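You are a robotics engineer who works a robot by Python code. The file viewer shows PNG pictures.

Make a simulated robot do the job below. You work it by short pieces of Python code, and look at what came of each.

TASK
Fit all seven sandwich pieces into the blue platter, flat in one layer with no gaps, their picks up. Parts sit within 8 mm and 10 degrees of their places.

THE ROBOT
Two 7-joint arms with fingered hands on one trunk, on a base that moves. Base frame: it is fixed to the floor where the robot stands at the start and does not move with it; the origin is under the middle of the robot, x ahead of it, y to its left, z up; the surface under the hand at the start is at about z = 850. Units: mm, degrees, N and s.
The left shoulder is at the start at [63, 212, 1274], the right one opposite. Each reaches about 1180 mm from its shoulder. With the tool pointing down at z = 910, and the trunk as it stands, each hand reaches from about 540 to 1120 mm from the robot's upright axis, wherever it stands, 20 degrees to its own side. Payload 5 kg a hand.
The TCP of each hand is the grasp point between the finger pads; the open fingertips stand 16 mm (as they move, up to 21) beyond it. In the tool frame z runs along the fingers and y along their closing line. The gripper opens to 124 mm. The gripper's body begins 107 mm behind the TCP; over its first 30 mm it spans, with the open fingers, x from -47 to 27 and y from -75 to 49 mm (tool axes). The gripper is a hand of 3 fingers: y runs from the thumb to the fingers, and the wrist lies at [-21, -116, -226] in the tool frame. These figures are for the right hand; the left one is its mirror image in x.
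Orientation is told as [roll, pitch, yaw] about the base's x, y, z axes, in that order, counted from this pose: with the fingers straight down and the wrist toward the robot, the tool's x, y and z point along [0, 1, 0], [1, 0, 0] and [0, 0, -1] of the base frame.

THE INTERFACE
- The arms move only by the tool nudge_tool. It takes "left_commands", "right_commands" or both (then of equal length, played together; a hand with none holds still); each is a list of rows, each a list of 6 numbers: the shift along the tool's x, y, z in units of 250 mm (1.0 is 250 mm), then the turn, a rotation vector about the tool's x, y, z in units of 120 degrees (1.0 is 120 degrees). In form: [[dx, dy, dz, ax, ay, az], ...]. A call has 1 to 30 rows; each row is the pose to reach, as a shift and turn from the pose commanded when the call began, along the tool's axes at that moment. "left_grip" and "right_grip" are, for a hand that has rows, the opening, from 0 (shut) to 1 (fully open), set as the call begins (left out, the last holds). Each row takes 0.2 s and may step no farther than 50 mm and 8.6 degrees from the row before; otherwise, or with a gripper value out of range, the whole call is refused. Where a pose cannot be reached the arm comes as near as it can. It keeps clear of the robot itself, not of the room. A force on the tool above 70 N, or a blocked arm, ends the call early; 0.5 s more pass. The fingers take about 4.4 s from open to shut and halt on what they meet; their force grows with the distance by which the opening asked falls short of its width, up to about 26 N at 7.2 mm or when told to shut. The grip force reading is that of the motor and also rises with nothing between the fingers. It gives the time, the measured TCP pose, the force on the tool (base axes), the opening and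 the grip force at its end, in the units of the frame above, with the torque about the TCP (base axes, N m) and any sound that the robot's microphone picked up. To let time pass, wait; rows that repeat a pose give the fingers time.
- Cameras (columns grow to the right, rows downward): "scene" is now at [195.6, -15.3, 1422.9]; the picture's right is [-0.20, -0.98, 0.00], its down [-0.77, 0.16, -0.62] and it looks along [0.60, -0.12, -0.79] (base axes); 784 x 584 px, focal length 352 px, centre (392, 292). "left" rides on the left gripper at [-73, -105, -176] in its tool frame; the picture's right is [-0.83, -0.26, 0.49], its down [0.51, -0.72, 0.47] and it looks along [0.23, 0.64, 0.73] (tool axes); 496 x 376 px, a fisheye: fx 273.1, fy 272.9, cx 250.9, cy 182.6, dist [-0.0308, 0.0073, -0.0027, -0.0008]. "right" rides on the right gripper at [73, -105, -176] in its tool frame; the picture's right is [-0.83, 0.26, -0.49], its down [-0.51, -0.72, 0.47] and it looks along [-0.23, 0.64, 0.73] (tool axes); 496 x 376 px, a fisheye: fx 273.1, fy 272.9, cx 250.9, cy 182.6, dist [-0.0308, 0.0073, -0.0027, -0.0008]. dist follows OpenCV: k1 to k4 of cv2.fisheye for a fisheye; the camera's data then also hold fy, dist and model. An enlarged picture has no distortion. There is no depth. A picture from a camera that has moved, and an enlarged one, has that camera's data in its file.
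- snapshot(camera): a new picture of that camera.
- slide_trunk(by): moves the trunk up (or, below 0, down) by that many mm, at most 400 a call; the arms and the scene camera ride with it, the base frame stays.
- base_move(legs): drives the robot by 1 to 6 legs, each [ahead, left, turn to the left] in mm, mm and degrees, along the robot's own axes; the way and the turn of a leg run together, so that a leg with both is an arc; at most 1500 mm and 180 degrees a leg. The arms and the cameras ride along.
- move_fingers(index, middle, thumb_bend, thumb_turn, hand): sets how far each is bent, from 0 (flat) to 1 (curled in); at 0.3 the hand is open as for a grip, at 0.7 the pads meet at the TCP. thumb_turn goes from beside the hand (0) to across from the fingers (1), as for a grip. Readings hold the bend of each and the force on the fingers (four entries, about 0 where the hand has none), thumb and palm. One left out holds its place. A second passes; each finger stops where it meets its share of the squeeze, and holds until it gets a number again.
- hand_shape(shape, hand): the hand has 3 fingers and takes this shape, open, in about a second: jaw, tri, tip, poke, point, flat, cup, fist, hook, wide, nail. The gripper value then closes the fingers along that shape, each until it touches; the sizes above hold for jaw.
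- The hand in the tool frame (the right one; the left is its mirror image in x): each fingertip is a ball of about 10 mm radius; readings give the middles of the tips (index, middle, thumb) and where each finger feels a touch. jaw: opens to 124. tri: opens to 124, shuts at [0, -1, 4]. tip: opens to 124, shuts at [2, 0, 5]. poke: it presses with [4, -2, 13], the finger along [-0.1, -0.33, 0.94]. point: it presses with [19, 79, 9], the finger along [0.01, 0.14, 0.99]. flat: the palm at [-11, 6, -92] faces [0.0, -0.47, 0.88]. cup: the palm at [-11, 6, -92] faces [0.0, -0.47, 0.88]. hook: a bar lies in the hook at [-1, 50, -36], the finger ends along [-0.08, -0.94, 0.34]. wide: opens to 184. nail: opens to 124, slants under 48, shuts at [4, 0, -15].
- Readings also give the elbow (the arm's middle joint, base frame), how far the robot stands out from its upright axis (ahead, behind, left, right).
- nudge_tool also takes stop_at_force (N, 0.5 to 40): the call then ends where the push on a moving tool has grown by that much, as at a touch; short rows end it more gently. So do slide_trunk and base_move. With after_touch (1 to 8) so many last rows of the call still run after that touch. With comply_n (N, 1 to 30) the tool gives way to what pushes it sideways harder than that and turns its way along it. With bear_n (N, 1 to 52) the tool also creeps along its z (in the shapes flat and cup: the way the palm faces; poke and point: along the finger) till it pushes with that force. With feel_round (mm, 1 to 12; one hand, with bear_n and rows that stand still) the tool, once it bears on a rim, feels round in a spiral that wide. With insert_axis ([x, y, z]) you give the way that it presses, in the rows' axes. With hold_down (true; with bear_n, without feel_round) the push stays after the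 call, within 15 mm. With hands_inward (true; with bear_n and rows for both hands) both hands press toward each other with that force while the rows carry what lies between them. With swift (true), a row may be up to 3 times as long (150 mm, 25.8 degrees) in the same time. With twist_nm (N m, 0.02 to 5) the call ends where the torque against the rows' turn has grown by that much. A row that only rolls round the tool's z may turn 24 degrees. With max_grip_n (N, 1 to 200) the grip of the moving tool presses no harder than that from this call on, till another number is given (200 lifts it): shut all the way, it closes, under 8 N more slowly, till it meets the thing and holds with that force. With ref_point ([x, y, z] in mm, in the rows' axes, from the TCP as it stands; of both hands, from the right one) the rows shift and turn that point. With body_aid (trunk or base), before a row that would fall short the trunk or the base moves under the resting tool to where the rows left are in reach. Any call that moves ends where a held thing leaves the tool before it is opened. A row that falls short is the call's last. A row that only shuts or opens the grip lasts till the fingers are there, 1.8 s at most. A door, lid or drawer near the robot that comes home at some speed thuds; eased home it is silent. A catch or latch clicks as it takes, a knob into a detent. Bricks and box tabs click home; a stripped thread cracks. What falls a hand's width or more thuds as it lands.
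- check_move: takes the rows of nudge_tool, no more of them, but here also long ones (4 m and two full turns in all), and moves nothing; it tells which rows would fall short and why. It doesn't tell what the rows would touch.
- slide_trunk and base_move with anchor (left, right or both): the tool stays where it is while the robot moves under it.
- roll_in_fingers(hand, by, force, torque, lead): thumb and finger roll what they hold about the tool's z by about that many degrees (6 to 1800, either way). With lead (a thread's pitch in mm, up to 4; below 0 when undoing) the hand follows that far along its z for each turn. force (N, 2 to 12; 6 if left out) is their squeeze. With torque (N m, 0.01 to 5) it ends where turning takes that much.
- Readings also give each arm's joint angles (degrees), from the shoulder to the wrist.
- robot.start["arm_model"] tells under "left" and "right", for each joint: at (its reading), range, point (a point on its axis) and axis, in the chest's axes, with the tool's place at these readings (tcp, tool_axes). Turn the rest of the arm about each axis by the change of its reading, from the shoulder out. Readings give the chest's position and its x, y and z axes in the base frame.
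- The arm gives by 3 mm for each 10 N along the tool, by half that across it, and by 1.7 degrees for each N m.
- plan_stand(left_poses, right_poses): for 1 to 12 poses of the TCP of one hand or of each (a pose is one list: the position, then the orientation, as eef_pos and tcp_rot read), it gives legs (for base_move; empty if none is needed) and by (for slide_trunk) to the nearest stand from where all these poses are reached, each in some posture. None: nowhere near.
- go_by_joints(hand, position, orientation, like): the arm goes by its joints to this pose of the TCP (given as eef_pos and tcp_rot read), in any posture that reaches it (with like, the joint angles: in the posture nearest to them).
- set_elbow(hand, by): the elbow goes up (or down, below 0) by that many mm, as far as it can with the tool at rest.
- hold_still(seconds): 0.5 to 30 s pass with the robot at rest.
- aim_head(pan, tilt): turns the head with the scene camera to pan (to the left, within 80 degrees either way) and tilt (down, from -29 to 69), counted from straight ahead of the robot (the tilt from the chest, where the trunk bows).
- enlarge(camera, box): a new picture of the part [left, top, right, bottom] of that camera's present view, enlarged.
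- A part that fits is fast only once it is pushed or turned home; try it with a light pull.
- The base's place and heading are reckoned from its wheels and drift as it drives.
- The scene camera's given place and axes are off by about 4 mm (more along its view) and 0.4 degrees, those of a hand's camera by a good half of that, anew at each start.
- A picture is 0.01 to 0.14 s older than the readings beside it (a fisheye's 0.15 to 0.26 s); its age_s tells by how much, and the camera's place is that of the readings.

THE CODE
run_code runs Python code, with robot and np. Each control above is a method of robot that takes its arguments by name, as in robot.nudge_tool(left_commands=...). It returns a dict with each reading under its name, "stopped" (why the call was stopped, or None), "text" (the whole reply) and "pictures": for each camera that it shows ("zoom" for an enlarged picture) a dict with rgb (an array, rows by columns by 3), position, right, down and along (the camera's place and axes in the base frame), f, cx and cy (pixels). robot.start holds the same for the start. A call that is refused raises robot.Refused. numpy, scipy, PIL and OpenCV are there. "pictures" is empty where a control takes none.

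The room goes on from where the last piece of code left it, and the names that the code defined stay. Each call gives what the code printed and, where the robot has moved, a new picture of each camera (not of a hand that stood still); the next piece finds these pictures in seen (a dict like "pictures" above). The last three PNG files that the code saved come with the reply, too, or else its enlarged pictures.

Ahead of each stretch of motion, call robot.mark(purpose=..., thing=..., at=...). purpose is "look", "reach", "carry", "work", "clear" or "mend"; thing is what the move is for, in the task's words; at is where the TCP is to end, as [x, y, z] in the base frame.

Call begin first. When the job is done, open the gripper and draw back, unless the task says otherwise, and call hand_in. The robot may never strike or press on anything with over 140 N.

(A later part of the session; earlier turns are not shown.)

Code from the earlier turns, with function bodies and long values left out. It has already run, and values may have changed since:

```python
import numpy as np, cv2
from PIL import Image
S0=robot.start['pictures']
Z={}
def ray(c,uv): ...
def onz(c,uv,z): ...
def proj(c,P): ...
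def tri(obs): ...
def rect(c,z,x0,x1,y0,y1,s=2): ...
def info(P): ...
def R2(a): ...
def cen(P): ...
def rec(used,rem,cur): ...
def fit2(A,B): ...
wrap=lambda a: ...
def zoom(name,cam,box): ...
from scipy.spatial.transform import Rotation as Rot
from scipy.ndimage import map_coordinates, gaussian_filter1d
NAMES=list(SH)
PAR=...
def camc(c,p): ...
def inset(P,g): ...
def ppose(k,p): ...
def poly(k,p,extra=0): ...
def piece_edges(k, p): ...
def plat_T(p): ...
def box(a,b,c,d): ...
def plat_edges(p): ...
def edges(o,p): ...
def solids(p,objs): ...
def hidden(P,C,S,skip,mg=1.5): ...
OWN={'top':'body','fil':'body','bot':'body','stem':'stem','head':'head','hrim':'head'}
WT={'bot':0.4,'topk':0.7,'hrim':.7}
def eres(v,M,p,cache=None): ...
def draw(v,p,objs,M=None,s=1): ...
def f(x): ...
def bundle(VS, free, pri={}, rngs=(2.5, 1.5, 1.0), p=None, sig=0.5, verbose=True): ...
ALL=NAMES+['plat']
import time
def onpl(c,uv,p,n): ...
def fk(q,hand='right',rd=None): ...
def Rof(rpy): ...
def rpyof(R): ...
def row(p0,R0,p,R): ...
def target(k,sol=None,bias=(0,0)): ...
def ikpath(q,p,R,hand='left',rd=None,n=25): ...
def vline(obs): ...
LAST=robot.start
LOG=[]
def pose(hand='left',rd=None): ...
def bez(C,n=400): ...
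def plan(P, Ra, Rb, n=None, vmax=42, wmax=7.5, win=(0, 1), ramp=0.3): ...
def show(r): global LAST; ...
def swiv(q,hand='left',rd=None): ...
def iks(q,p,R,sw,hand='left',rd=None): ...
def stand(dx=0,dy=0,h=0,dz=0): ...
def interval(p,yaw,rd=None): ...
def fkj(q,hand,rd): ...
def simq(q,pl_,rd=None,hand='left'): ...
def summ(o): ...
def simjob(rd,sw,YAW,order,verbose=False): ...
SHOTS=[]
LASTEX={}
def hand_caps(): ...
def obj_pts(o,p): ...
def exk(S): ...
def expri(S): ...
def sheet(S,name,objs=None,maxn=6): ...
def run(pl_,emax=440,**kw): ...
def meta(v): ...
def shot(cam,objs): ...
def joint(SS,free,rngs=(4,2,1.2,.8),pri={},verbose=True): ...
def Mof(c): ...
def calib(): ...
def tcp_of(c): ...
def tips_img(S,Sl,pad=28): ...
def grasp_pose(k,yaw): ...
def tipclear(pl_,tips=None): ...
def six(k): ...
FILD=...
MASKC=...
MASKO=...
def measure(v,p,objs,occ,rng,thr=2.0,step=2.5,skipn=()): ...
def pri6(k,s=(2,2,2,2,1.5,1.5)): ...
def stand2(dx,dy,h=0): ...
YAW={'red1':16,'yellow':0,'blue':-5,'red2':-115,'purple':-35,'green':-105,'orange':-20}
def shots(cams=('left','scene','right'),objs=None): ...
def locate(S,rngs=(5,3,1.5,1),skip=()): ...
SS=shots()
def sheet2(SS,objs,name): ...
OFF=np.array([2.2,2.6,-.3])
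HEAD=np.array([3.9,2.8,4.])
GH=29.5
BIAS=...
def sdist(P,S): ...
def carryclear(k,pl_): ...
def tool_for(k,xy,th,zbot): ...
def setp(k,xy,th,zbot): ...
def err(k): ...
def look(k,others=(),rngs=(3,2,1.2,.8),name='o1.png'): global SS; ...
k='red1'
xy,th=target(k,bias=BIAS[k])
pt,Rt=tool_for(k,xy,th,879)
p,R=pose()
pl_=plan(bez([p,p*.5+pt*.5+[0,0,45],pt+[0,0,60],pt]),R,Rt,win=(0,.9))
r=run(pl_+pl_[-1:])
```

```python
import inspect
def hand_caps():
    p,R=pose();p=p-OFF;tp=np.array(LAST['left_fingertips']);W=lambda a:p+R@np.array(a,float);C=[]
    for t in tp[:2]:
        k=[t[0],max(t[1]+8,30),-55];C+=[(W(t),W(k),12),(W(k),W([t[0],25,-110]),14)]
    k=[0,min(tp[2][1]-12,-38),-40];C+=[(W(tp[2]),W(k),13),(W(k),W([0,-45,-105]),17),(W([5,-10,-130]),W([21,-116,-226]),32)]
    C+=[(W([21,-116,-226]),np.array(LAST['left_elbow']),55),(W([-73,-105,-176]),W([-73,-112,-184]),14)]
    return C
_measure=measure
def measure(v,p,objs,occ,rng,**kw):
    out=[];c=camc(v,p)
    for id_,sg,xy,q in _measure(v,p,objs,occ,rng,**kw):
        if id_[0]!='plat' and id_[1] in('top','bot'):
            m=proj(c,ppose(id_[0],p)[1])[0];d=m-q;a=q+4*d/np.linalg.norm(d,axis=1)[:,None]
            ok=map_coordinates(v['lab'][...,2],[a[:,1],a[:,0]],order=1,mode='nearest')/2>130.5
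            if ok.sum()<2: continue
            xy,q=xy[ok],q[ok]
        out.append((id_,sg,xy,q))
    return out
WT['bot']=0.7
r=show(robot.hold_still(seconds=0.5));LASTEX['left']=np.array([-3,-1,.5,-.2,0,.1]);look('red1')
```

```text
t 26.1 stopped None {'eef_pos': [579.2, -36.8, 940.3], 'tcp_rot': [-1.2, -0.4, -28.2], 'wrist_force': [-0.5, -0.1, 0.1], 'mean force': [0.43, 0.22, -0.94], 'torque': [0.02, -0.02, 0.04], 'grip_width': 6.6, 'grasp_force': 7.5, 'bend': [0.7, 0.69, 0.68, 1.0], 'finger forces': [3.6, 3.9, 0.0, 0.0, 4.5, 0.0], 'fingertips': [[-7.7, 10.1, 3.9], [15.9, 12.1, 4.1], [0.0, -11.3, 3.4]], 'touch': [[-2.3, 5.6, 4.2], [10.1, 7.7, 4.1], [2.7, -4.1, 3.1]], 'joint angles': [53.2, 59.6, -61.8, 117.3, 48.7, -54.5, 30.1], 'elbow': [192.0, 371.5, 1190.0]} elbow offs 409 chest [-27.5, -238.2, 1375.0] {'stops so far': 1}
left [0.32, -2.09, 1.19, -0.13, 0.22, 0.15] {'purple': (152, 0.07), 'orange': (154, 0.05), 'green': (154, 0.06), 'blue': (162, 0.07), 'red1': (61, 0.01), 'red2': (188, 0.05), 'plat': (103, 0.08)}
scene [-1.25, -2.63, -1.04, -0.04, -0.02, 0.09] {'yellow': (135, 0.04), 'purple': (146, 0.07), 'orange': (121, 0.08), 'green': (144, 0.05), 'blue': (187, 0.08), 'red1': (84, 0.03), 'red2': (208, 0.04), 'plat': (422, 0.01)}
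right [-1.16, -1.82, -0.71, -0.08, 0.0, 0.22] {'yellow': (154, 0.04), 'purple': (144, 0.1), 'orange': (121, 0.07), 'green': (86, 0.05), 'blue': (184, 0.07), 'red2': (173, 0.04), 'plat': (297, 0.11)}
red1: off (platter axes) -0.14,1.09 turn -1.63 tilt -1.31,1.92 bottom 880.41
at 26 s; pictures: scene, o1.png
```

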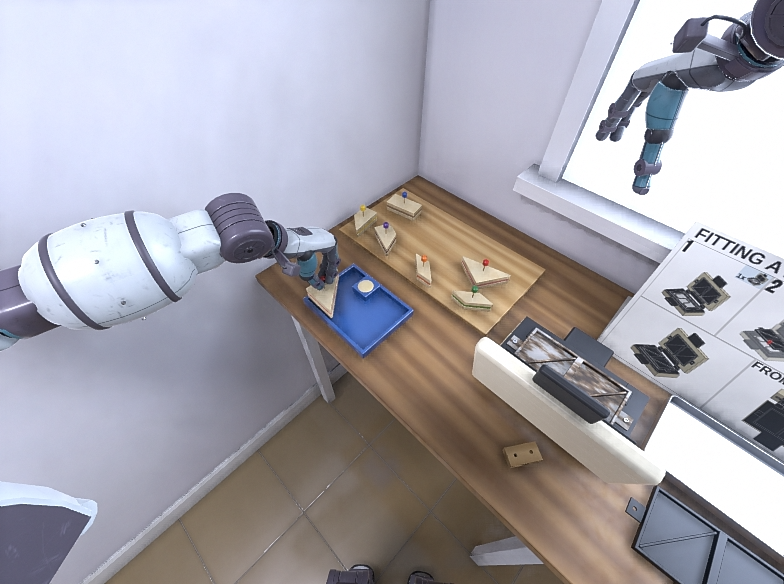

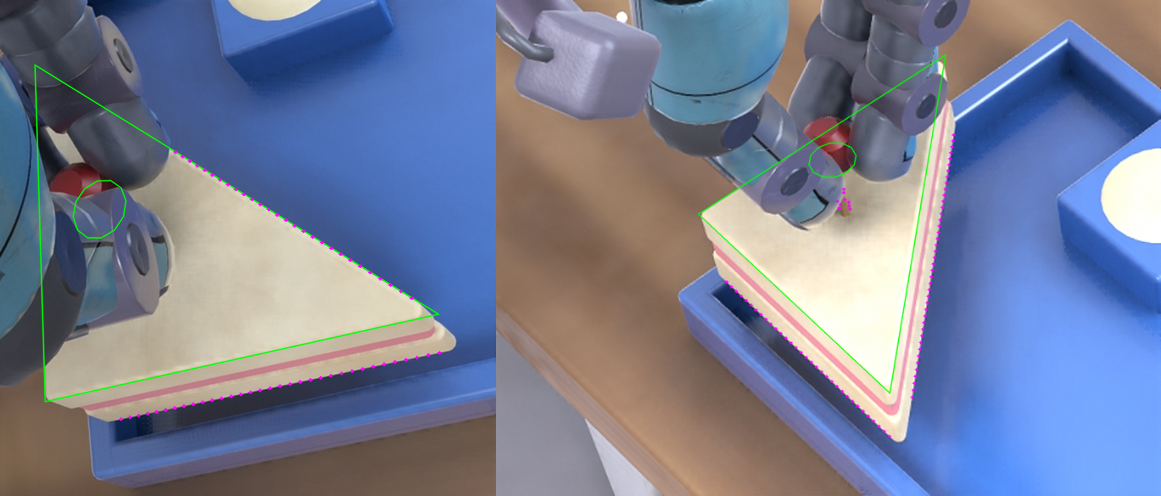

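```python
PAR.update(gi=0.8,t2=10.8,rc=1.6,hc=11.5)
_pe=piece_edges
def piece_edges(k,p):
    E=_pe(k,p);R,t=ppose(k,p);Q=poly(k,p,p['gi']);Qc=poly(k,p,p['rc']);n=len(Q)
    def add(i,A,B,r,o): E[(k,)+i]=(R@A+t,R@B+t,r,R@np.array(o,float))
    Ed=np.roll(Q,-1,0)-Q;Ed/=np.linalg.norm(Ed,axis=1)[:,None];Ns=np.c_[Ed[:,1],-Ed[:,0],np.zeros(n)]
    for i in range(n):
        z=-p['h']+p['t2'];add(('fil2',i),np.array([*Q[i],z]),np.array([*Q[(i+1)%n],z]),0,Ns[i])
        for j,(z0,z1) in enumerate(((-p['t1']+1,-1),(-p['h']+1,z-1))):
            for s in (-1,1): add(('cor',s,i,j),np.array([*Qc[i],z0]),np.array([*Qc[i],z1]),p['rc'],(Ns[i]+Ns[i-1])/2)
    for i in range(24):
        N=np.array([np.cos(i*np.pi/12),np.sin(i*np.pi/12),0]);e=np.array([-N[1],N[0],0]);m=N*p['rh']+[0,0,p['hb']+p['hc']]
        add(('htop',i),m-e*.8,m+e*.8,0,N)
    return E
OWN.update(fil2='body',cor='body',htop='head');WT.update(fil2=.6,cor=.4,htop=.6)
def measure(v,p,objs,occ,rng,thr=2.0,step=2.5):
    c=camc(v,p);C=c['position']
    if 'lab' not in v: v['lab']=cv2.GaussianBlur(cv2.cvtColor(np.ascontiguousarray(v['rgb']).astype(np.uint8),cv2.COLOR_RGB2LAB).astype(np.float32),(0,0),0.7)*np.float32([1,2,2])
    if 'mask' not in v: v['mask']=MASKC if LAST['left_grip_width']<14 else MASKO
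    H,W=v['lab'].shape[:2];S=solids(p,occ);out=[]
    if v['cam']=='left': cf=dict(c,**{k:S0['left'][k] for k in('f','fy','cx','cy','dist','model')})
    for o in objs:
        for id_,(A,B,r,N) in edges(o,p).items():
            nm=id_[1]
            m=(A+B)/2;L=np.linalg.norm(B-A);e=(B-A)/L;w=np.cross(e,m-C);w/=np.linalg.norm(w);vd=(C-m)/np.linalg.norm(C-m)
            if (m-C)@c['along']<20: continue
            f=N@vd;vert=nm in('stem','head','cor')
            if nm.startswith('top') and f>(-0.02 if o=='plat' else -0.004): continue
            if nm in('fil','fil2') and f<0.2: continue
            if nm in('bot','hrim') and f<0.03: continue
            if nm=='htop' and (f>-0.05 or f+vd[2]*.8<0.05): continue
            sg=id_[2] if vert else np.sign(w@(N+np.array([0,0,0 if nm=='dip' else 1 if 'top' in nm else -1])))
            w=w*sg
            if nm=='cor' and w@N<N@N+0.02: continue
            ts=np.array([L/2]) if L<3 else (np.arange(1,L-.5,1.5) if vert else np.arange(3.5,L-3.5,step))
            P=A+ts[:,None]*e+w*r;uv=proj(c,P)
            ok=(uv[:,0]>8)&(uv[:,0]<W-8)&(uv[:,1]>8)&(uv[:,1]<H-8)
            if not ok.any(): continue
            skip=(o,OWN[nm]) if o!='plat' else (o,'blk' if nm in('dip','topk') else 'rim')
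            ok&=~hidden(P,C,S,skip,mg=min(1.5,rng*.6))
            if v['cam']=='left':
                ok&=np.array([cv2.pointPolygonTest(v['mask'],(float(a),float(b)),True)<-1 for a,b in proj(cf,P)])
            else:
              d=P-C;dl=np.linalg.norm(d,axis=1);d=d/dl[:,None]
              for (a_,b_,r_) in v.get('caps',[]):
                q=np.linspace(a_,b_,14)-C;al=d@q.T
                ok&=~(((q*q).sum(1)-al**2<(r_*.92)**2)&(al<dl[:,None]+r_*.3)).any(1)
            if not ok.any(): continue
            P=P[ok];uv=uv[ok];te=proj(c,P+e)-uv;te/=np.linalg.norm(te,axis=1)[:,None];nn=np.stack([te[:,1],-te[:,0]],1)
            scl=((proj(c,P+w)-uv)*nn).sum(1);nn*=np.sign(scl)[:,None];sc_=np.abs(scl).mean()
            rr=max(2,(min(rng,1.5) if nm=='stem' else min(rng,max(1.0,f*8)) if nm=='bot' and o!='plat' else rng)*sc_);ss=np.arange(-rr-3,rr+1.01,.25)
            G=uv[:,None,None,:]+ss[None,:,None,None]*nn[:,None,None,:]+np.array([-3,-1.5,0,1.5,3])[None,None,:,None]*te[:,None,None,:]-0.5
            I=np.stack([map_coordinates(v['lab'][...,ch],[G[...,1],G[...,0]],order=1,mode='nearest').mean(2) for ch in range(3)],2)
            D=gaussian_filter1d(I,2,axis=1,order=1,mode='nearest')*4;g=np.linalg.norm(D,axis=2)
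            if nm=='fil': g=D@np.array(FILD[o])
            elif nm=='fil2': g=-D@np.array(FILD[o])
            elif nm=='top' and o!='plat': g=g*((D[...,0]<0)|(D[...,2]<-abs(D[...,0])))
            elif nm in('top','bot') and o=='plat': g=g*(D[...,2]>0)
            g[:,:8]=0;j=g.argmax(1);gm=g.max(1);ok=(j>11)&(j<len(ss)-4)&(gm>thr);ins=I[np.arange(len(j)),np.maximum(j-11,0)]
            if o!='plat' and nm in('top','bot','cor','stem'): ok&=ins[:,2]/2>130
            if nm in('head','hrim','htop'): ok&=np.hypot(ins[:,1]/2-128,ins[:,2]/2-128)>18
            if not ok.any(): continue
            q=(uv+ss[j][:,None]*nn)[ok];xy=(q-[v['cx'],v['cy']])/v['f']
            out.append((id_,sg,np.c_[xy,np.ones(len(xy))],q))
    return out
t=time.time()
# shape parameters from the resting pieces in many views
V=[v for S in [SHOTS[0],SHOTS[1],SHOTS[2],SHOTS[15]]+SS for v in S['V'] if v[1][0]!='red1']
fr=['g','h','t1','gi','t2','rc','hc','rb','rh','hb','px','py','pth','pL','pW','pw','zr','zt','zk','kx','ky','kh'];pr={}
for S in [SHOTS[0],SHOTS[1],SHOTS[2],SHOTS[15]]+SS: fr+=exk(S);pr.update(expri(S))
bundle(V,fr,pr,(1.2,.8));print(time.time()-t)
joint(SS,six('red1'),(2,1.2,.8),pri6('red1'));err('red1');sheet2(SS,['red1'],'o1.png')
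```

```text
g=0.87±0.03, h=27.87±0.21, t1=10.66±0.21, gi=0.81±0.08, t2=10.62±0.16, rc=1.86±0.08, hc=10.04±0.20, rb=0.84±0.21, rh=6.81±0.02, hb=24.12±0.13, px=571.51±0.05, py=-115.96±0.05, pth=-129.29±0.02, pL=95.92±0.05, pW=72.06±0.05, pw=7.82±0.09, zr=871.73±0.26, zt=851.31±0.20, zk=875.75±0.16, kx=-23.77±0.07, ky=47.73±0.06, kh=23.84±0.11, e0_0=-2.23±0.12, e0_1=-0.27±0.16, e0_2=0.75±0.19, e0_3=-0.15±0.02, e0_4=0.12±0.02, e0_5=0.16±0.01, e1_0=-0.38±0.21, e1_1=-0.49±0.37, e1_2=-1.33±0.38, e1_3=-0.04±0.02, e1_4=-0.03±0.02, e1_5=0.09±0.01, e2_0=-2.31±0.25, e2_1=-0.96±0.30, e2_2=-0.87±0.34, e2_3=-0.06±0.03, e2_4=0.05±0.03, e2_5=0.18±0.01, e15_0=-4.77±0.23, e15_1=-0.08±0.30, e15_2=0.17±0.22, e15_3=-0.27±0.05, e15_4=-0.06±0.04, e15_5=0.06±0.01, e21_0=0.17±0.11, e21_1=-2.23±0.15, e21_2=1.29±0.21, e21_3=-0.12±0.02, e21_4=0.22±0.02, e21_5=0.18±0.02, e22_0=-1.53±0.20, e22_1=-3.05±0.35, e22_2=-1.48±0.34, e22_3=-0.03±0.02, e22_4=-0.05±0.02, e22_5=0.11±0.01, e23_0=-1.76±0.25, e23_1=-1.77±0.30, e23_2=-1.18±0.34, e23_3=-0.08±0.03, e23_4=-0.07±0.03, e23_5=0.22±0.01
[(220, 0.03), (214, 0.05), (216, 0.04), (262, 0.04), (226, 0.04), (98, 0.03), (90, 0.0), (53, 0.05), (75, 0.02), (85, 0.04), (130, 0.04), (216, 0.03), (215, 0.03), (261, 0.05), (289, 0.02), (423, 0.02), (216, 0.04), (194, 0.08), (180, 0.06), (111, 0.04), (257, 0.03), (237, 0.03), (301, 0.01), (70, 0.05), (121, 0.04), (143, 0.04), (152, 0.03), (194, 0.01), (196, 0.06), (221, 0.08), (220, 0.06), (190, 0.06), (242, 0.04), (103, 0.01), (80, 0.05), (74, 0.02), (102, 0.03), (184, 0.04), (262, 0.03), (162, 0.04), (212, 0.02), (260, 0.05), (293, 0.04), (426, 0.01), (215, 0.04), (196, 0.06), (180, 0.03), (119, 0.03), (258, 0.04), (238, 0.04), (299, 0.02)]
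11.937557935714722
red1x=581.75±0.27, red1y=-41.71±0.10, red1z=15.66±0.56, red1t=-130.96±0.10, red1a=-1.36±0.33, red1b=2.29±0.33, e21_0=0.18±0.10, e21_1=-2.28±0.12, e21_2=1.29±0.16, e21_3=-0.11±0.02, e21_4=0.22±0.02, e21_5=0.18±0.01, e22_0=-1.54±0.16, e22_1=-2.99±0.30, e22_2=-1.44±0.28, e22_3=-0.04±0.02, e22_4=-0.05±0.02, e22_5=0.11±0.01, e23_0=-1.75±0.22, e23_1=-1.77±0.29, e23_2=-1.17±0.28, e23_3=-0.08±0.03, e23_4=-0.07±0.02, e23_5=0.22±0.01
[(196, 0.07), (221, 0.08), (220, 0.06), (189, 0.06), (145, 0.03), (242, 0.04), (103, 0.01), (79, 0.04), (74, 0.01), (105, 0.04), (184, 0.05), (262, 0.03), (162, 0.04), (212, 0.02), (260, 0.04), (173, 0.04), (294, 0.03), (426, 0.01), (215, 0.04), (196, 0.06), (180, 0.03), (119, 0.03), (258, 0.03), (237, 0.04), (299, 0.03)]
red1: off (platter axes) -0.11,1.04 turn -1.67 tilt -1.36,2.29 bottom 880.61
at 26 s; pictures: o1.png
```

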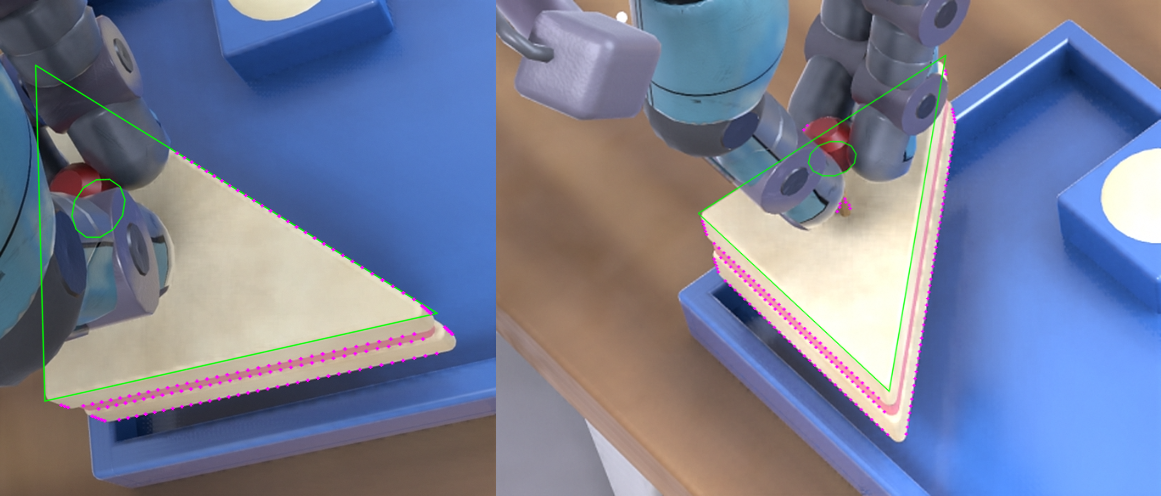

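```python
def inhand(k,S):
    p,R=tcp_of(camc(S['full'],PAR));Rk,t=ppose(k,PAR);a=R.T@Rk[:,2];x=R.T@Rk[:,0]
    return f"head {np.round(R.T@(t+Rk@[0,0,GH]-p),2).tolist()} lean x,y {np.round(np.degrees(a[:2]),2).tolist()} turn {np.degrees(np.arctan2(x[1],x[0])):.2f}"
keep=dict(PAR);keepx=dict(LASTEX)
print('now',inhand('red1',SS[0]))
for ids,init in [((18,),None),((15,16,17),(788.54,-246.36,81.5,-84.82,1.24,.99)),((12,13,14),(789.5,-248.7,0,-87.5,0,0))]:
    if init: PAR.update(zip(six('red1'),init))
    joint([SHOTS[i] for i in ids],six('red1'),(1.5,.8),pri6('red1'),verbose=False);print(SHOTS[ids[0]]['rd']['t'],inhand('red1',SHOTS[ids[0]]),np.round([PAR[x] for x in six('red1')],2).tolist())
PAR.update(keep);LASTEX.update(keepx)
```

```text
now head [1.23, 3.57, 3.61] lean x,y [0.8, 1.58] turn -167.11
25.6 head [1.32, 4.01, 4.01] lean x,y [0.21, 1.01] turn -167.30 [583.2, -41.2, 16.55, -130.82, -1.06, 1.43]
22.9 head [1.37, 3.79, 4.38] lean x,y [-1.8, 0.41] turn -168.68 [788.33, -246.38, 81.63, -84.74, 1.36, 0.98]
14.0 head [1.63, 3.2, 3.93] lean x,y [1.48, 0.58] turn -165.79 [789.31, -248.85, 0.72, -87.67, -1.82, 0.19]
at 26 s; pictures: none, as the robot has not moved
```

```python
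Rp,tp=plat_T(PAR);c=camc(Z['s3'],PAR)
for uv,xy_ in [((421.5,227.5),(PAR['kx']+PAR['kh'],PAR['ky']-PAR['kh'])),((320,186),(PAR['kx']-PAR['kh'],PAR['ky']-PAR['kh'])),((273,65),(-PAR['pL'],PAR['pW']))]:
    P=Rp@np.r_[xy_,0]+tp;o,d=ray(c,uv);s=(P-o)[:2]@d[:2]/(d[:2]@d[:2]);print('floor',(o+d*s)[2])
def lower(k,zbot,extra=(0,0),n=5,f=3,first=2.5):
    xy,th=target(k,bias=np.add(BIAS[k],extra));pt,Rt=tool_for(k,xy,th,zbot);p,R=pose();dz=p[2]-pt[2]
    zs=np.r_[dz-min(first,dz/n),np.linspace(dz-min(first,dz/n),0,n)[1:]]
    robot.mark(purpose='carry',thing=THING[k],at=pt.tolist())
    r=run([(pt+[0,0,z],Rt) for z in zs],stop_at_force=f);setp(k,xy,th,zbot+(r['left_eef_pos'][2]-pt[2] if r['stopped'] else 0));return r
THING={k:k.rstrip('12')+'-pick sandwich piece' for k in NAMES}
r=lower('red1',860.5,extra=(.7,.7));r=show(robot.hold_still(seconds=0.5));look('red1');print(inhand('red1',SS[0]))
```

```text
floor 859.7174074175257
floor 857.8849277211328
floor 859.2552896398089
rows 5 sim q2min 59 q4 118..119 q6min -56 elbow 406 wrist 324 bulge 347 end [ 50.8  58.9 -62.3 118.   41.1 -54.4  34.4 403.5]
t 27.5 stopped None {'eef_pos': [576.7, -42.1, 920.2], 'tcp_rot': [0.9, -1.9, -26.2], 'wrist_force': [0.2, -0.5, -0.3], 'torque': [0.04, 0.02, 0.02], 'grip_width': 6.6, 'grasp_force': 7.2, 'bend': [0.7, 0.69, 0.68, 1.0], 'finger forces': [3.6, 3.7, 0.1, 0.1, 4.5, 0.0], 'fingertips': [[-7.7, 10.1, 3.9], [15.9, 12.1, 4.1], [0.0, -11.3, 3.4]], 'touch': [[-2.2, 5.3, 4.6], [10.7, 6.8, 3.7], [1.8, -3.4, 2.5]], 'joint angles': [50.4, 58.8, -62.0, 118.1, 40.7, -54.6, 34.8], 'elbow': [189.2, 365.4, 1177.4]} elbow offs 403 chest [-27.6, -238.2, 1375.0] {"left joints allow a turn about the tool's z of": [210.0, -80.0], 'stops so far': 1}
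t 28.0 stopped None {'eef_pos': [576.9, -42.0, 920.7], 'tcp_rot': [0.9, -1.9, -26.2], 'wrist_force': [0.0, -0.3, -0.7], 'mean force': [0.29, 0.03, -0.69], 'torque': [-0.01, -0.03, 0.0], 'grip_width': 6.6, 'grasp_force': 6.8, 'bend': [0.7, 0.69, 0.68, 1.0], 'finger forces': [3.6, 3.7, 0.1, 0.2, 4.4, 0.0], 'fingertips': [[-7.7, 10.1, 3.9], [15.9, 12.1, 4.1], [0.0, -11.3, 3.4]], 'touch': [[-2.4, 5.9, 4.4], [9.8, 6.8, 3.6], [1.9, -2.5, 2.5]], 'joint angles': [50.4, 58.8, -62.0, 118.2, 40.7, -54.6, 34.8], 'elbow': [185.2, 366.6, 1177.3]} elbow offs 401 chest [-27.6, -238.2, 1375.0] {'stops so far': 1}
left [-0.6, -2.23, 1.27, -0.03, 0.11, 0.12] {'purple': (207, 0.04), 'orange': (220, 0.08), 'green': (219, 0.07), 'blue': (204, 0.08), 'red1': (109, 0.01), 'red2': (243, 0.04), 'plat': (88, 0.04)}
scene [-1.53, -3.04, -1.49, -0.04, -0.06, 0.11] {'yellow': (184, 0.05), 'purple': (262, 0.03), 'orange': (161, 0.05), 'green': (212, 0.03), 'blue': (260, 0.05), 'red1': (123, 0.02), 'red2': (293, 0.04), 'plat': (424, 0.01)}
right [-1.53, -1.47, -0.93, -0.12, -0.06, 0.22] {'yellow': (215, 0.04), 'purple': (195, 0.05), 'orange': (180, 0.04), 'green': (117, 0.03), 'blue': (258, 0.03), 'red2': (238, 0.04), 'plat': (299, 0.03)}
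red1: off (platter axes) 3.02,1.00 turn 0.35 tilt -0.03,0.03 bottom 860.80
head [1.18, 3.52, 3.65] lean x,y [0.84, 1.61] turn -167.13
at 28 s; pictures: scene, left, o1.png
```

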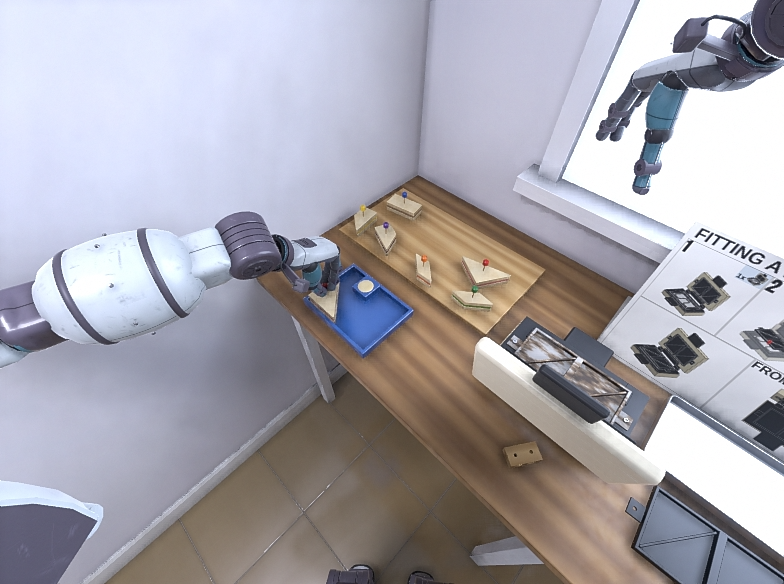

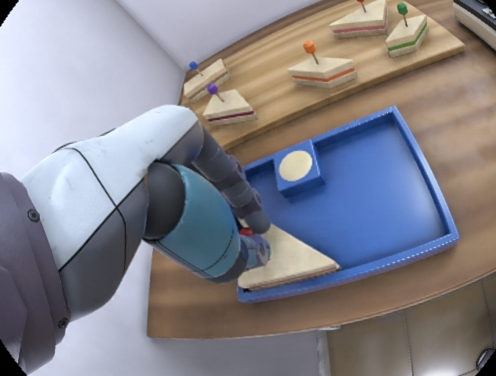

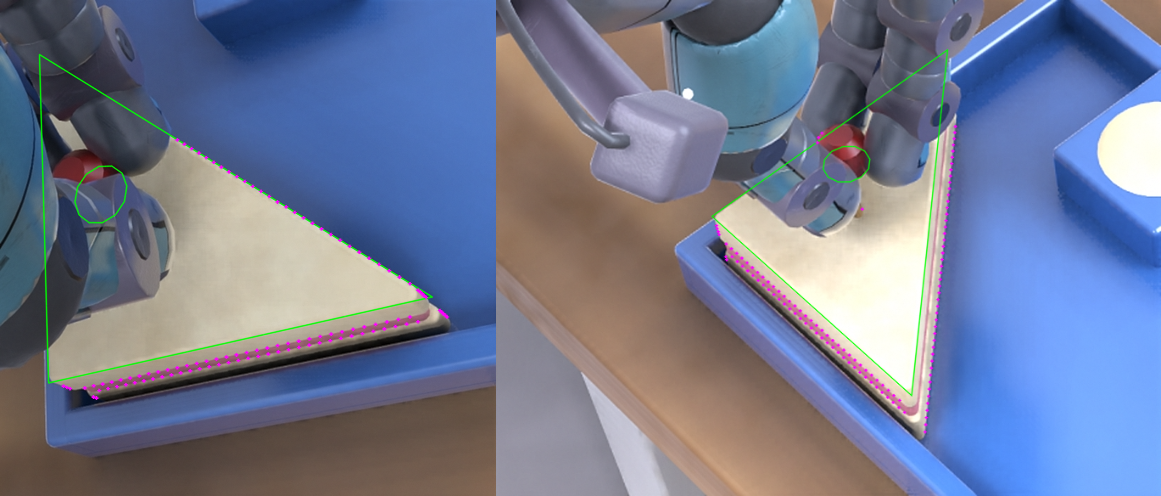

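```python
for L_ in LOG[-4:]: print(fkj(L_['left_joint angles'],'left',L_)[0],L_['left_eef_pos'])
for S in (SHOTS[21],SS[0]): print('vis',tcp_of(camc(S['full'],PAR))[0],'given',tcp_of(S['full'])[0])
k='red1';xy,th=target(k,bias=np.add(BIAS[k],(.4,0)));pt,Rt=tool_for(k,xy,th,858.5);print('cmd',pt-pose()[0])
robot.mark(purpose='carry',thing=THING[k],at=pt.tolist())
r=run([(pt+[0,0,2],Rt),(pt+[0,0,1],Rt),(pt,Rt)],stop_at_force=2.5);setp(k,xy,th,859)
r=show(robot.hold_still(seconds=0.5));look(k);print(inhand(k,SS[0]),'vis',tcp_of(camc(SS[0]['full'],PAR))[0],fkj(r['left_joint angles'],'left',r)[0])
```

```text
[578.5 -38.2 941.4] [579.1, -36.7, 940.3]
[579.2 -39.4 942.2] [579.2, -36.8, 940.3]
[575.9 -41.  920.9] [576.7, -42.1, 920.2]
[575.4 -41.8 921.4] [576.9, -42.0, 920.7]
vis [579.2 -40.3 941.6] given [579.1 -38.6 940.8]
vis [576.  -43.6 921.7] given [576.3 -42.1 920.7]
cmd [ 0.8  2.7 -2.3]
rows 3 sim q2min 59 q4 118..118 q6min -54 elbow 403 wrist 325 bulge 347 end [ 50.3  59.  -62.1 117.9  40.9 -53.9  34.3 402.5]
t 29.0 stopped None {'eef_pos': [576.4, -39.1, 920.2], 'tcp_rot': [0.9, -1.8, -26.8], 'wrist_force': [0.4, 0.3, 0.6], 'torque': [-0.03, -0.02, 0.03], 'grip_width': 6.6, 'grasp_force': 6.6, 'bend': [0.7, 0.68, 0.68, 1.0], 'finger forces': [3.7, 3.7, 0.0, 0.0, 4.5, 0.1], 'fingertips': [[-7.7, 10.1, 3.9], [15.9, 12.1, 4.1], [0.0, -11.3, 3.4]], 'touch': [[-2.1, 5.6, 3.8], [9.6, 6.6, 4.8], [2.5, -3.0, 2.4]], 'joint angles': [50.4, 59.0, -62.1, 117.7, 41.3, -53.9, 33.9], 'elbow': [186.3, 367.2, 1181.7]} elbow offs 402 chest [-27.6, -238.2, 1375.1] {"left joints allow a turn about the tool's z of": [210.0, -80.0], 'stops so far': 1}
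t 29.5 stopped None {'eef_pos': [576.4, -39.0, 919.9], 'tcp_rot': [0.9, -1.8, -26.8], 'wrist_force': [0.1, 0.1, -0.6], 'mean force': [0.12, 0.07, -0.19], 'torque': [-0.02, 0.0, 0.02], 'grip_width': 6.6, 'grasp_force': 6.3, 'bend': [0.7, 0.69, 0.68, 1.0], 'finger forces': [3.6, 3.8, 0.0, 0.1, 4.6, 0.0], 'fingertips': [[-7.7, 10.1, 3.9], [15.9, 12.1, 4.1], [0.0, -11.3, 3.4]], 'touch': [[-2.2, 6.4, 3.7], [9.8, 6.9, 3.3], [1.8, -2.8, 3.3]], 'joint angles': [50.4, 59.0, -62.1, 117.7, 41.3, -53.9, 33.9], 'elbow': [186.3, 367.2, 1181.7]} elbow offs 402 chest [-27.6, -238.2, 1375.0] {'stops so far': 1}
left [-0.53, -1.45, 1.17, -0.14, 0.14, 0.11] {'purple': (207, 0.07), 'orange': (220, 0.08), 'green': (220, 0.05), 'blue': (203, 0.11), 'red1': (106, 0.04), 'red2': (243, 0.03), 'plat': (90, 0.04)}
scene [-1.59, -3.06, -1.43, -0.03, -0.06, 0.11] {'yellow': (183, 0.05), 'purple': (262, 0.03), 'orange': (161, 0.04), 'green': (212, 0.02), 'blue': (260, 0.05), 'red1': (120, 0.03), 'red2': (293, 0.03), 'plat': (415, 0.01)}
right [-1.61, -1.49, -1.02, -0.11, -0.05, 0.22] {'yellow': (212, 0.04), 'purple': (194, 0.05), 'orange': (180, 0.04), 'green': (119, 0.03), 'blue': (257, 0.04), 'red2': (238, 0.04), 'plat': (299, 0.03)}
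red1: off (platter axes) 0.20,0.27 turn -0.18 tilt -0.12,0.03 bottom 858.91
head [1.28, 3.52, 3.68] lean x,y [0.93, 1.59] turn -167.09 vis [577.1 -41.  919.8] [576.7 -38.6 918.9]
at 30 s; pictures: scene, o1.png
```

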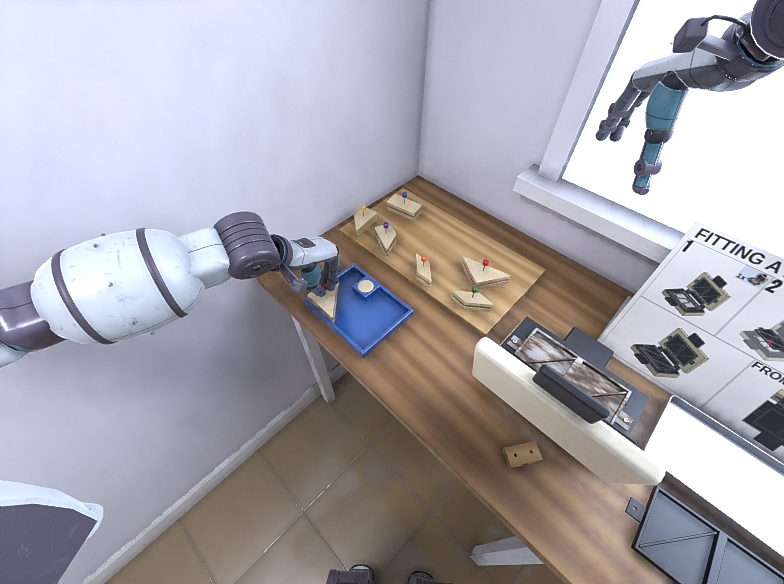

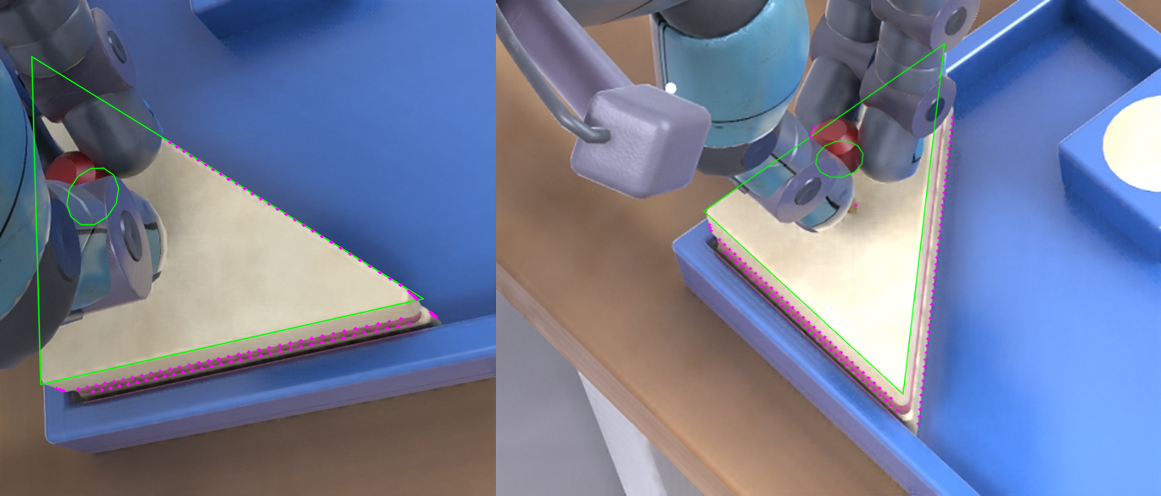

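```python
ZF=858.7
def release(k,g=0.25):
    robot.mark(purpose='clear',thing=THING[k],at=LAST['left_eef_pos'])
    return show(robot.nudge_tool(left_commands=[[0]*6],left_grip=g))
def reach(k,up=30):
    p,R=pose();pg,Rg=grasp_pose(k,YAW[k]);ph=pg+[0,0,up];zt=985
    pl_=plan(bez([p,[*p[:2],zt],[*p[:2],zt],[*ph[:2],zt+10],ph]),R,Rg,win=(.08,.95));cl=tipclear(pl_);print(cl)
    assert min(cl.values(),default=9)>3
    robot.mark(purpose='reach',thing=THING[k],at=pg.tolist())
    return run(pl_)
def survey(objs,cams=('scene','right'),six_=(),rngs=(3,1.5,.8),name='o1.png'):
    global SS
    SS=[S for S in shots(cams) if S['V']];old=dict(PAR);fr=[];pr={}
    for S in SS: bundle([v for v in S['V'] if v[1][0] not in objs] or S['V'],exk(S),expri(S),(4,2,1),verbose=False)
    for o in objs: fr+=six(o) if o in six_ else [o+s for s in 'xyt'];pr.update(pri6(o))
    joint(SS,fr,rngs,pr,verbose=False)
    for S in SS: print(S['cam'],np.round([PAR[x] for x in exk(S)],2).tolist(),{v[1][0]:(len(e),round(float(np.median(np.abs(e))),2)) for v,M in zip(S['V'],S['M']) for e in [eres(v[0],M,PAR)] if len(e)})
    for o in objs:
        print(o,'moved',np.round([PAR[x]-old[x] for x in six(o)],2).tolist())
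        if o in DONE: err(o)
    sheet2(SS,objs,name)
DONE=['red1']
YAW['yellow']=-5
release('red1');r=reach('yellow')
survey(['red1','yellow'],six_=['red1'])
```

```text
t 30.9 stopped None {'eef_pos': [576.4, -39.1, 920.0], 'tcp_rot': [0.9, -1.8, -26.8], 'wrist_force': [-0.2, -0.2, 0.2], 'mean force': [-0.26, -0.04, 0.0], 'torque': [-0.01, 0.0, 0.01], 'grip_width': 29.9, 'grasp_force': 0.1, 'bend': [0.6, 0.6, 0.6, 1.0], 'finger forces': [0.0, 0.1, 0.0, 0.1, 0.0, 0.1], 'fingertips': [[-9.1, 24.7, 5.3], [15.9, 24.6, 5.1], [0.3, -25.6, 2.7]], 'joint angles': [50.4, 59.0, -62.1, 117.7, 41.3, -53.9, 33.9], 'elbow': [186.3, 367.2, 1181.7]} elbow offs 402 chest [-27.6, -238.2, 1375.0] {"left joints allow a turn about the tool's z of": [210.0, -80.0], 'stops so far': 1}
{'yellow': 16.0, 'red1': 5.3}
rows 11 sim q2min 30 q4 75..119 q6min -66 elbow 413 wrist 424 bulge 421 end [ 68.   29.7 -61.   74.8  40.1 -63.2  36.6 377.2]
t 33.8 stopped None {'eef_pos': [856.7, -92.1, 956.2], 'tcp_rot': [0.1, 0.1, -5.0], 'wrist_force': [1.3, 0.5, -1.0], 'torque': [-0.02, -0.02, 0.01], 'grip_width': 30.4, 'grasp_force': 0.0, 'bend': [0.6, 0.6, 0.6, 1.0], 'finger forces': [0.1, 0.1, 0.0, 0.0, 0.1, 0.0], 'fingertips': [[-9.1, 24.7, 5.3], [15.9, 24.6, 5.1], [0.3, -25.6, 2.7]], 'joint angles': [68.1, 29.4, -60.8, 74.6, 40.0, -63.5, 36.5], 'elbow': [373.7, 180.4, 1162.9]} elbow offs 377 chest [-27.5, -237.8, 1375.2] {"left joints allow a turn about the tool's z of": [90.0, -110.0], 'stops so far': 1}
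scene [-1.78, -2.82, -1.38, -0.04, -0.06, 0.12] {'yellow': (170, 0.03), 'purple': (262, 0.03), 'orange': (156, 0.04), 'green': (211, 0.02), 'blue': (260, 0.05), 'red1': (204, 0.02), 'red2': (294, 0.03), 'plat': (419, 0.07)}
right [-1.78, -1.02, -0.51, -0.13, -0.08, 0.23] {'yellow': (215, 0.04), 'purple': (197, 0.05), 'orange': (180, 0.04), 'green': (121, 0.06), 'blue': (257, 0.04), 'red2': (238, 0.04), 'plat': (299, 0.03)}
red1 moved [-0.35, -0.25, 0.75, 0.01, 0.08, -0.09]
red1: off (platter axes) 0.61,0.16 turn -0.17 tilt -0.04,-0.06 bottom 859.66
yellow moved [-0.03, 0.05, 0.0, 0.05, 0.0, 0.0]
at 34 s; pictures: scene, left, o1.png
```

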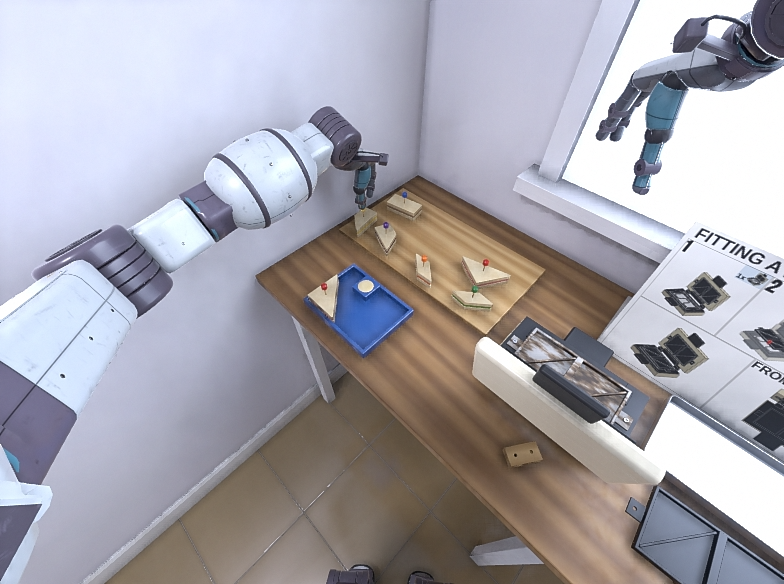

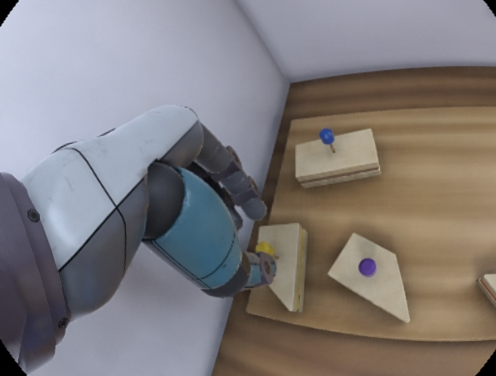

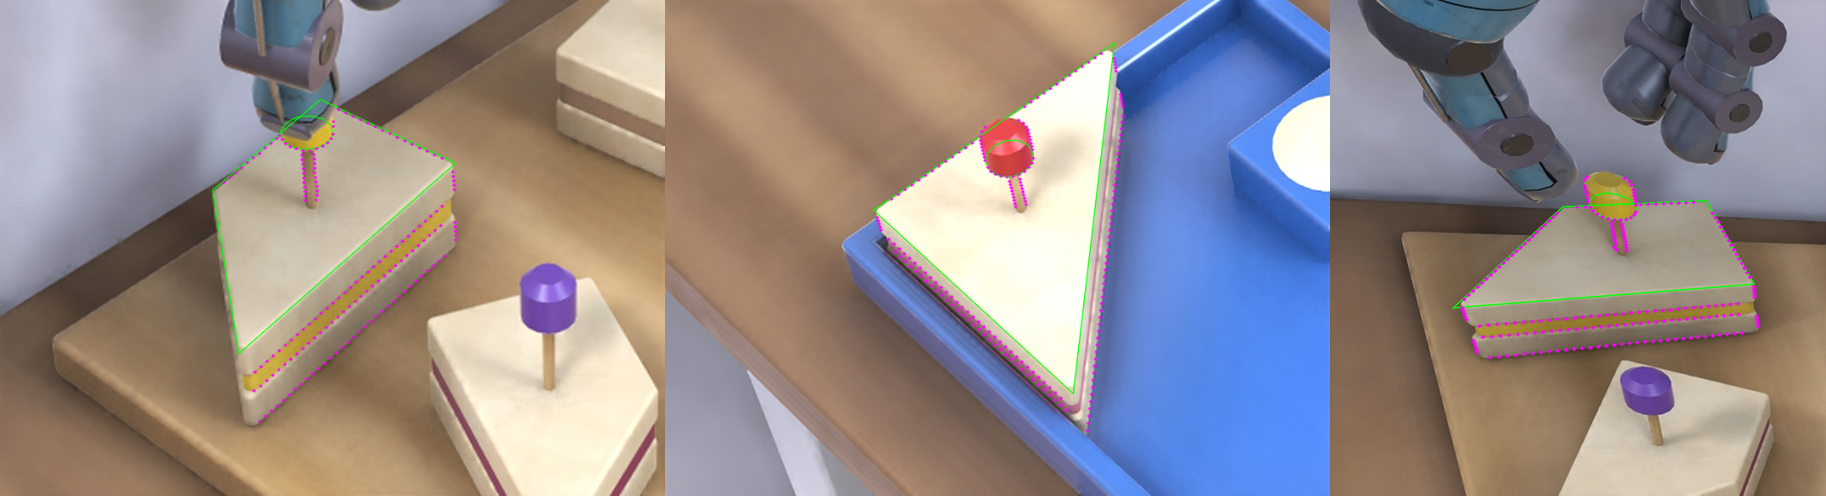

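```python
ZF=858.9;PAR.update(red1x=PAR['red1x']+.35,red1y=PAR['red1y']+.25,red1z=ZF-PAR['zb'],red1a=0.,red1b=0.)
HEADC=np.array([1.4,3.3,3.6])
def headerr(k):
    pv,Rv=tcp_of(camc(SS[0]['full'],PAR));return ppose(k,PAR)[1]+[0,0,GH]-(pv+Rv@HEADC)
def descend(k,also=()):
    show(robot.hold_still(seconds=0.5));survey([k,*also],cams=('left','scene','right'));d=headerr(k);print('to go',d)
    assert np.hypot(*d[:2])<7 and 24<-d[2]<36
    p,R=pose();robot.mark(purpose='reach',thing=THING[k],at=(p+d).tolist())
    pl_=plan(bez([p,p+d*[1,1,.3],p+d]),R,R,n=4,ramp=.5);r=run(pl_+pl_[-1:])
    survey([k],cams=('left','scene','right'));d=headerr(k);print('left to go',d,'tool axes',R.T@d);return d
def grip(k,d=None):
    p,R=pose();rows=[[0]*6] if d is None else [[*(R.T@d/250),0,0,0]]*5
    return show(robot.nudge_tool(left_commands=rows,left_grip=0,max_grip_n=10))
LASTEX['left']=np.array([-3,-1,.5,-.2,0,.1])
d=descend('yellow')
if np.linalg.norm(d)<4:
    grip('yellow',None if np.linalg.norm(d)<1 else d);survey(['yellow'],cams=('left','scene','right'),six_=['yellow']);print(inhand('yellow',SS[0]))
```

```text
t 34.3 stopped None {'eef_pos': [856.8, -92.0, 956.3], 'tcp_rot': [0.1, 0.0, -5.0], 'wrist_force': [0.1, 1.0, 0.1], 'mean force': [-0.01, -0.26, 0.24], 'torque': [-0.02, -0.02, 0.03], 'grip_width': 30.4, 'grasp_force': 0.1, 'bend': [0.6, 0.6, 0.6, 1.0], 'finger forces': [0.0, 0.1, 0.0, 0.0, 0.0, 0.1], 'fingertips': [[-9.1, 24.7, 5.3], [15.9, 24.6, 5.1], [0.3, -25.6, 2.7]], 'joint angles': [68.1, 29.4, -60.8, 74.6, 40.0, -63.5, 36.5], 'elbow': [373.7, 180.4, 1162.9]} elbow offs 377 chest [-27.5, -237.6, 1375.2] {'stops so far': 1}
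left [-4.39, -0.73, -0.11, -0.26, -0.12, 0.15] {'yellow': (144, 0.02), 'purple': (104, 0.04), 'orange': (74, 0.04), 'blue': (202, 0.04)}
scene [-1.5, -2.85, -1.47, -0.04, -0.06, 0.1] {'yellow': (186, 0.04), 'purple': (262, 0.03), 'orange': (159, 0.05), 'green': (212, 0.03), 'blue': (260, 0.05), 'red1': (201, 0.06), 'red2': (294, 0.03), 'plat': (419, 0.01)}
right [-1.61, -1.36, -1.3, -0.12, -0.08, 0.23] {'yellow': (215, 0.05), 'purple': (197, 0.06), 'orange': (180, 0.05), 'green': (121, 0.03), 'blue': (258, 0.03), 'red2': (235, 0.04), 'plat': (299, 0.02)}
yellow moved [-0.04, -0.08, 0.0, 0.0, 0.0, 0.0]
to go [ -1.3   1.9 -30.5]
rows 5 sim q2min 29 q4 73..75 q6min -63 elbow 376 wrist 424 bulge 421 end [ 66.5  29.  -61.3  73.1  38.9 -61.   36.6 371.4]
t 35.4 stopped None {'eef_pos': [855.6, -90.3, 925.9], 'tcp_rot': [0.1, 0.0, -5.0], 'wrist_force': [0.0, 0.5, -0.2], 'torque': [0.01, 0.01, 0.01], 'grip_width': 30.4, 'grasp_force': 0.1, 'bend': [0.6, 0.6, 0.6, 1.0], 'finger forces': [0.1, 0.0, 0.1, 0.1, 0.1, 0.1], 'fingertips': [[-9.1, 24.7, 5.3], [15.9, 24.6, 5.1], [0.3, -25.6, 2.7]], 'joint angles': [66.9, 29.4, -62.1, 73.3, 39.4, -60.8, 37.1], 'elbow': [369.2, 179.7, 1160.3]} elbow offs 373 chest [-27.3, -237.7, 1375.1] {"left joints allow a turn about the tool's z of": [90.0, -110.0], 'stops so far': 1}
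left [-3.21, -2.39, 2.44, -0.09, 0.01, 0.02] {'yellow': (133, 0.03), 'purple': (139, 0.02), 'blue': (202, 0.02)}
scene [-1.35, -2.94, -1.4, -0.04, -0.04, 0.11] {'yellow': (148, 0.02), 'purple': (262, 0.03), 'orange': (159, 0.05), 'green': (212, 0.02), 'blue': (260, 0.04), 'red1': (202, 0.06), 'red2': (292, 0.03), 'plat': (421, 0.01)}
right [-1.38, -1.75, -1.05, -0.08, -0.07, 0.23] {'yellow': (199, 0.04), 'purple': (197, 0.05), 'orange': (180, 0.03), 'green': (120, 0.04), 'blue': (257, 0.04), 'red2': (236, 0.04), 'plat': (299, 0.03)}
yellow moved [0.05, -0.02, 0.0, -0.01, 0.0, 0.0]
left to go [ 0.5 -0.1 -2.8] tool axes [-0.1  0.5  2.8]
t 36.9 stopped None {'eef_pos': [855.9, -90.4, 921.4], 'tcp_rot': [0.1, 0.1, -5.0], 'wrist_force': [-0.4, 0.2, -0.2], 'mean force': [0.0, -0.12, -0.07], 'torque': [0.01, -0.02, 0.03], 'grip_width': 5.1, 'grasp_force': 10.5, 'bend': [0.7, 0.7, 0.66, 1.0], 'finger forces': [1.5, 1.1, 0.1, 0.1, 2.3, 0.0], 'fingertips': [[-10.1, 7.5, 4.2], [15.4, 10.3, 5.4], [0.1, -16.0, 3.2]], 'touch': [[-2.5, 3.7, 4.8], [9.3, 4.1, 5.0], [4.1, -6.7, 2.6]], 'joint angles': [66.7, 29.3, -62.2, 73.0, 39.2, -60.5, 37.0], 'elbow': [368.7, 181.2, 1154.1]} elbow offs 374 chest [-27.2, -237.7, 1375.0] {"left joints allow a turn about the tool's z of": [90.0, -110.0], 'stops so far': 1}
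left [-4.1, -1.75, 2.59, -0.17, -0.03, 0.04] {'yellow': (138, 0.03), 'purple': (138, 0.04), 'blue': (202, 0.02)}
scene [-1.61, -2.89, -1.38, -0.05, -0.05, 0.11] {'yellow': (139, 0.05), 'purple': (262, 0.03), 'orange': (158, 0.05), 'green': (211, 0.02), 'blue': (260, 0.04), 'red1': (201, 0.06), 'red2': (293, 0.03), 'plat': (417, 0.01)}
right [-1.51, -1.57, -0.76, -0.11, -0.06, 0.22] {'yellow': (164, 0.04), 'purple': (197, 0.04), 'orange': (180, 0.04), 'green': (120, 0.03), 'blue': (257, 0.06), 'red2': (238, 0.04), 'plat': (299, 0.03)}
yellow moved [-3.26, 0.45, -0.54, 0.25, 0.22, -0.07]
head [1.18, 0.57, 1.53] lean x,y [-0.29, -0.19] turn 115.06
at 37 s; pictures: scene, left, o1.png
```

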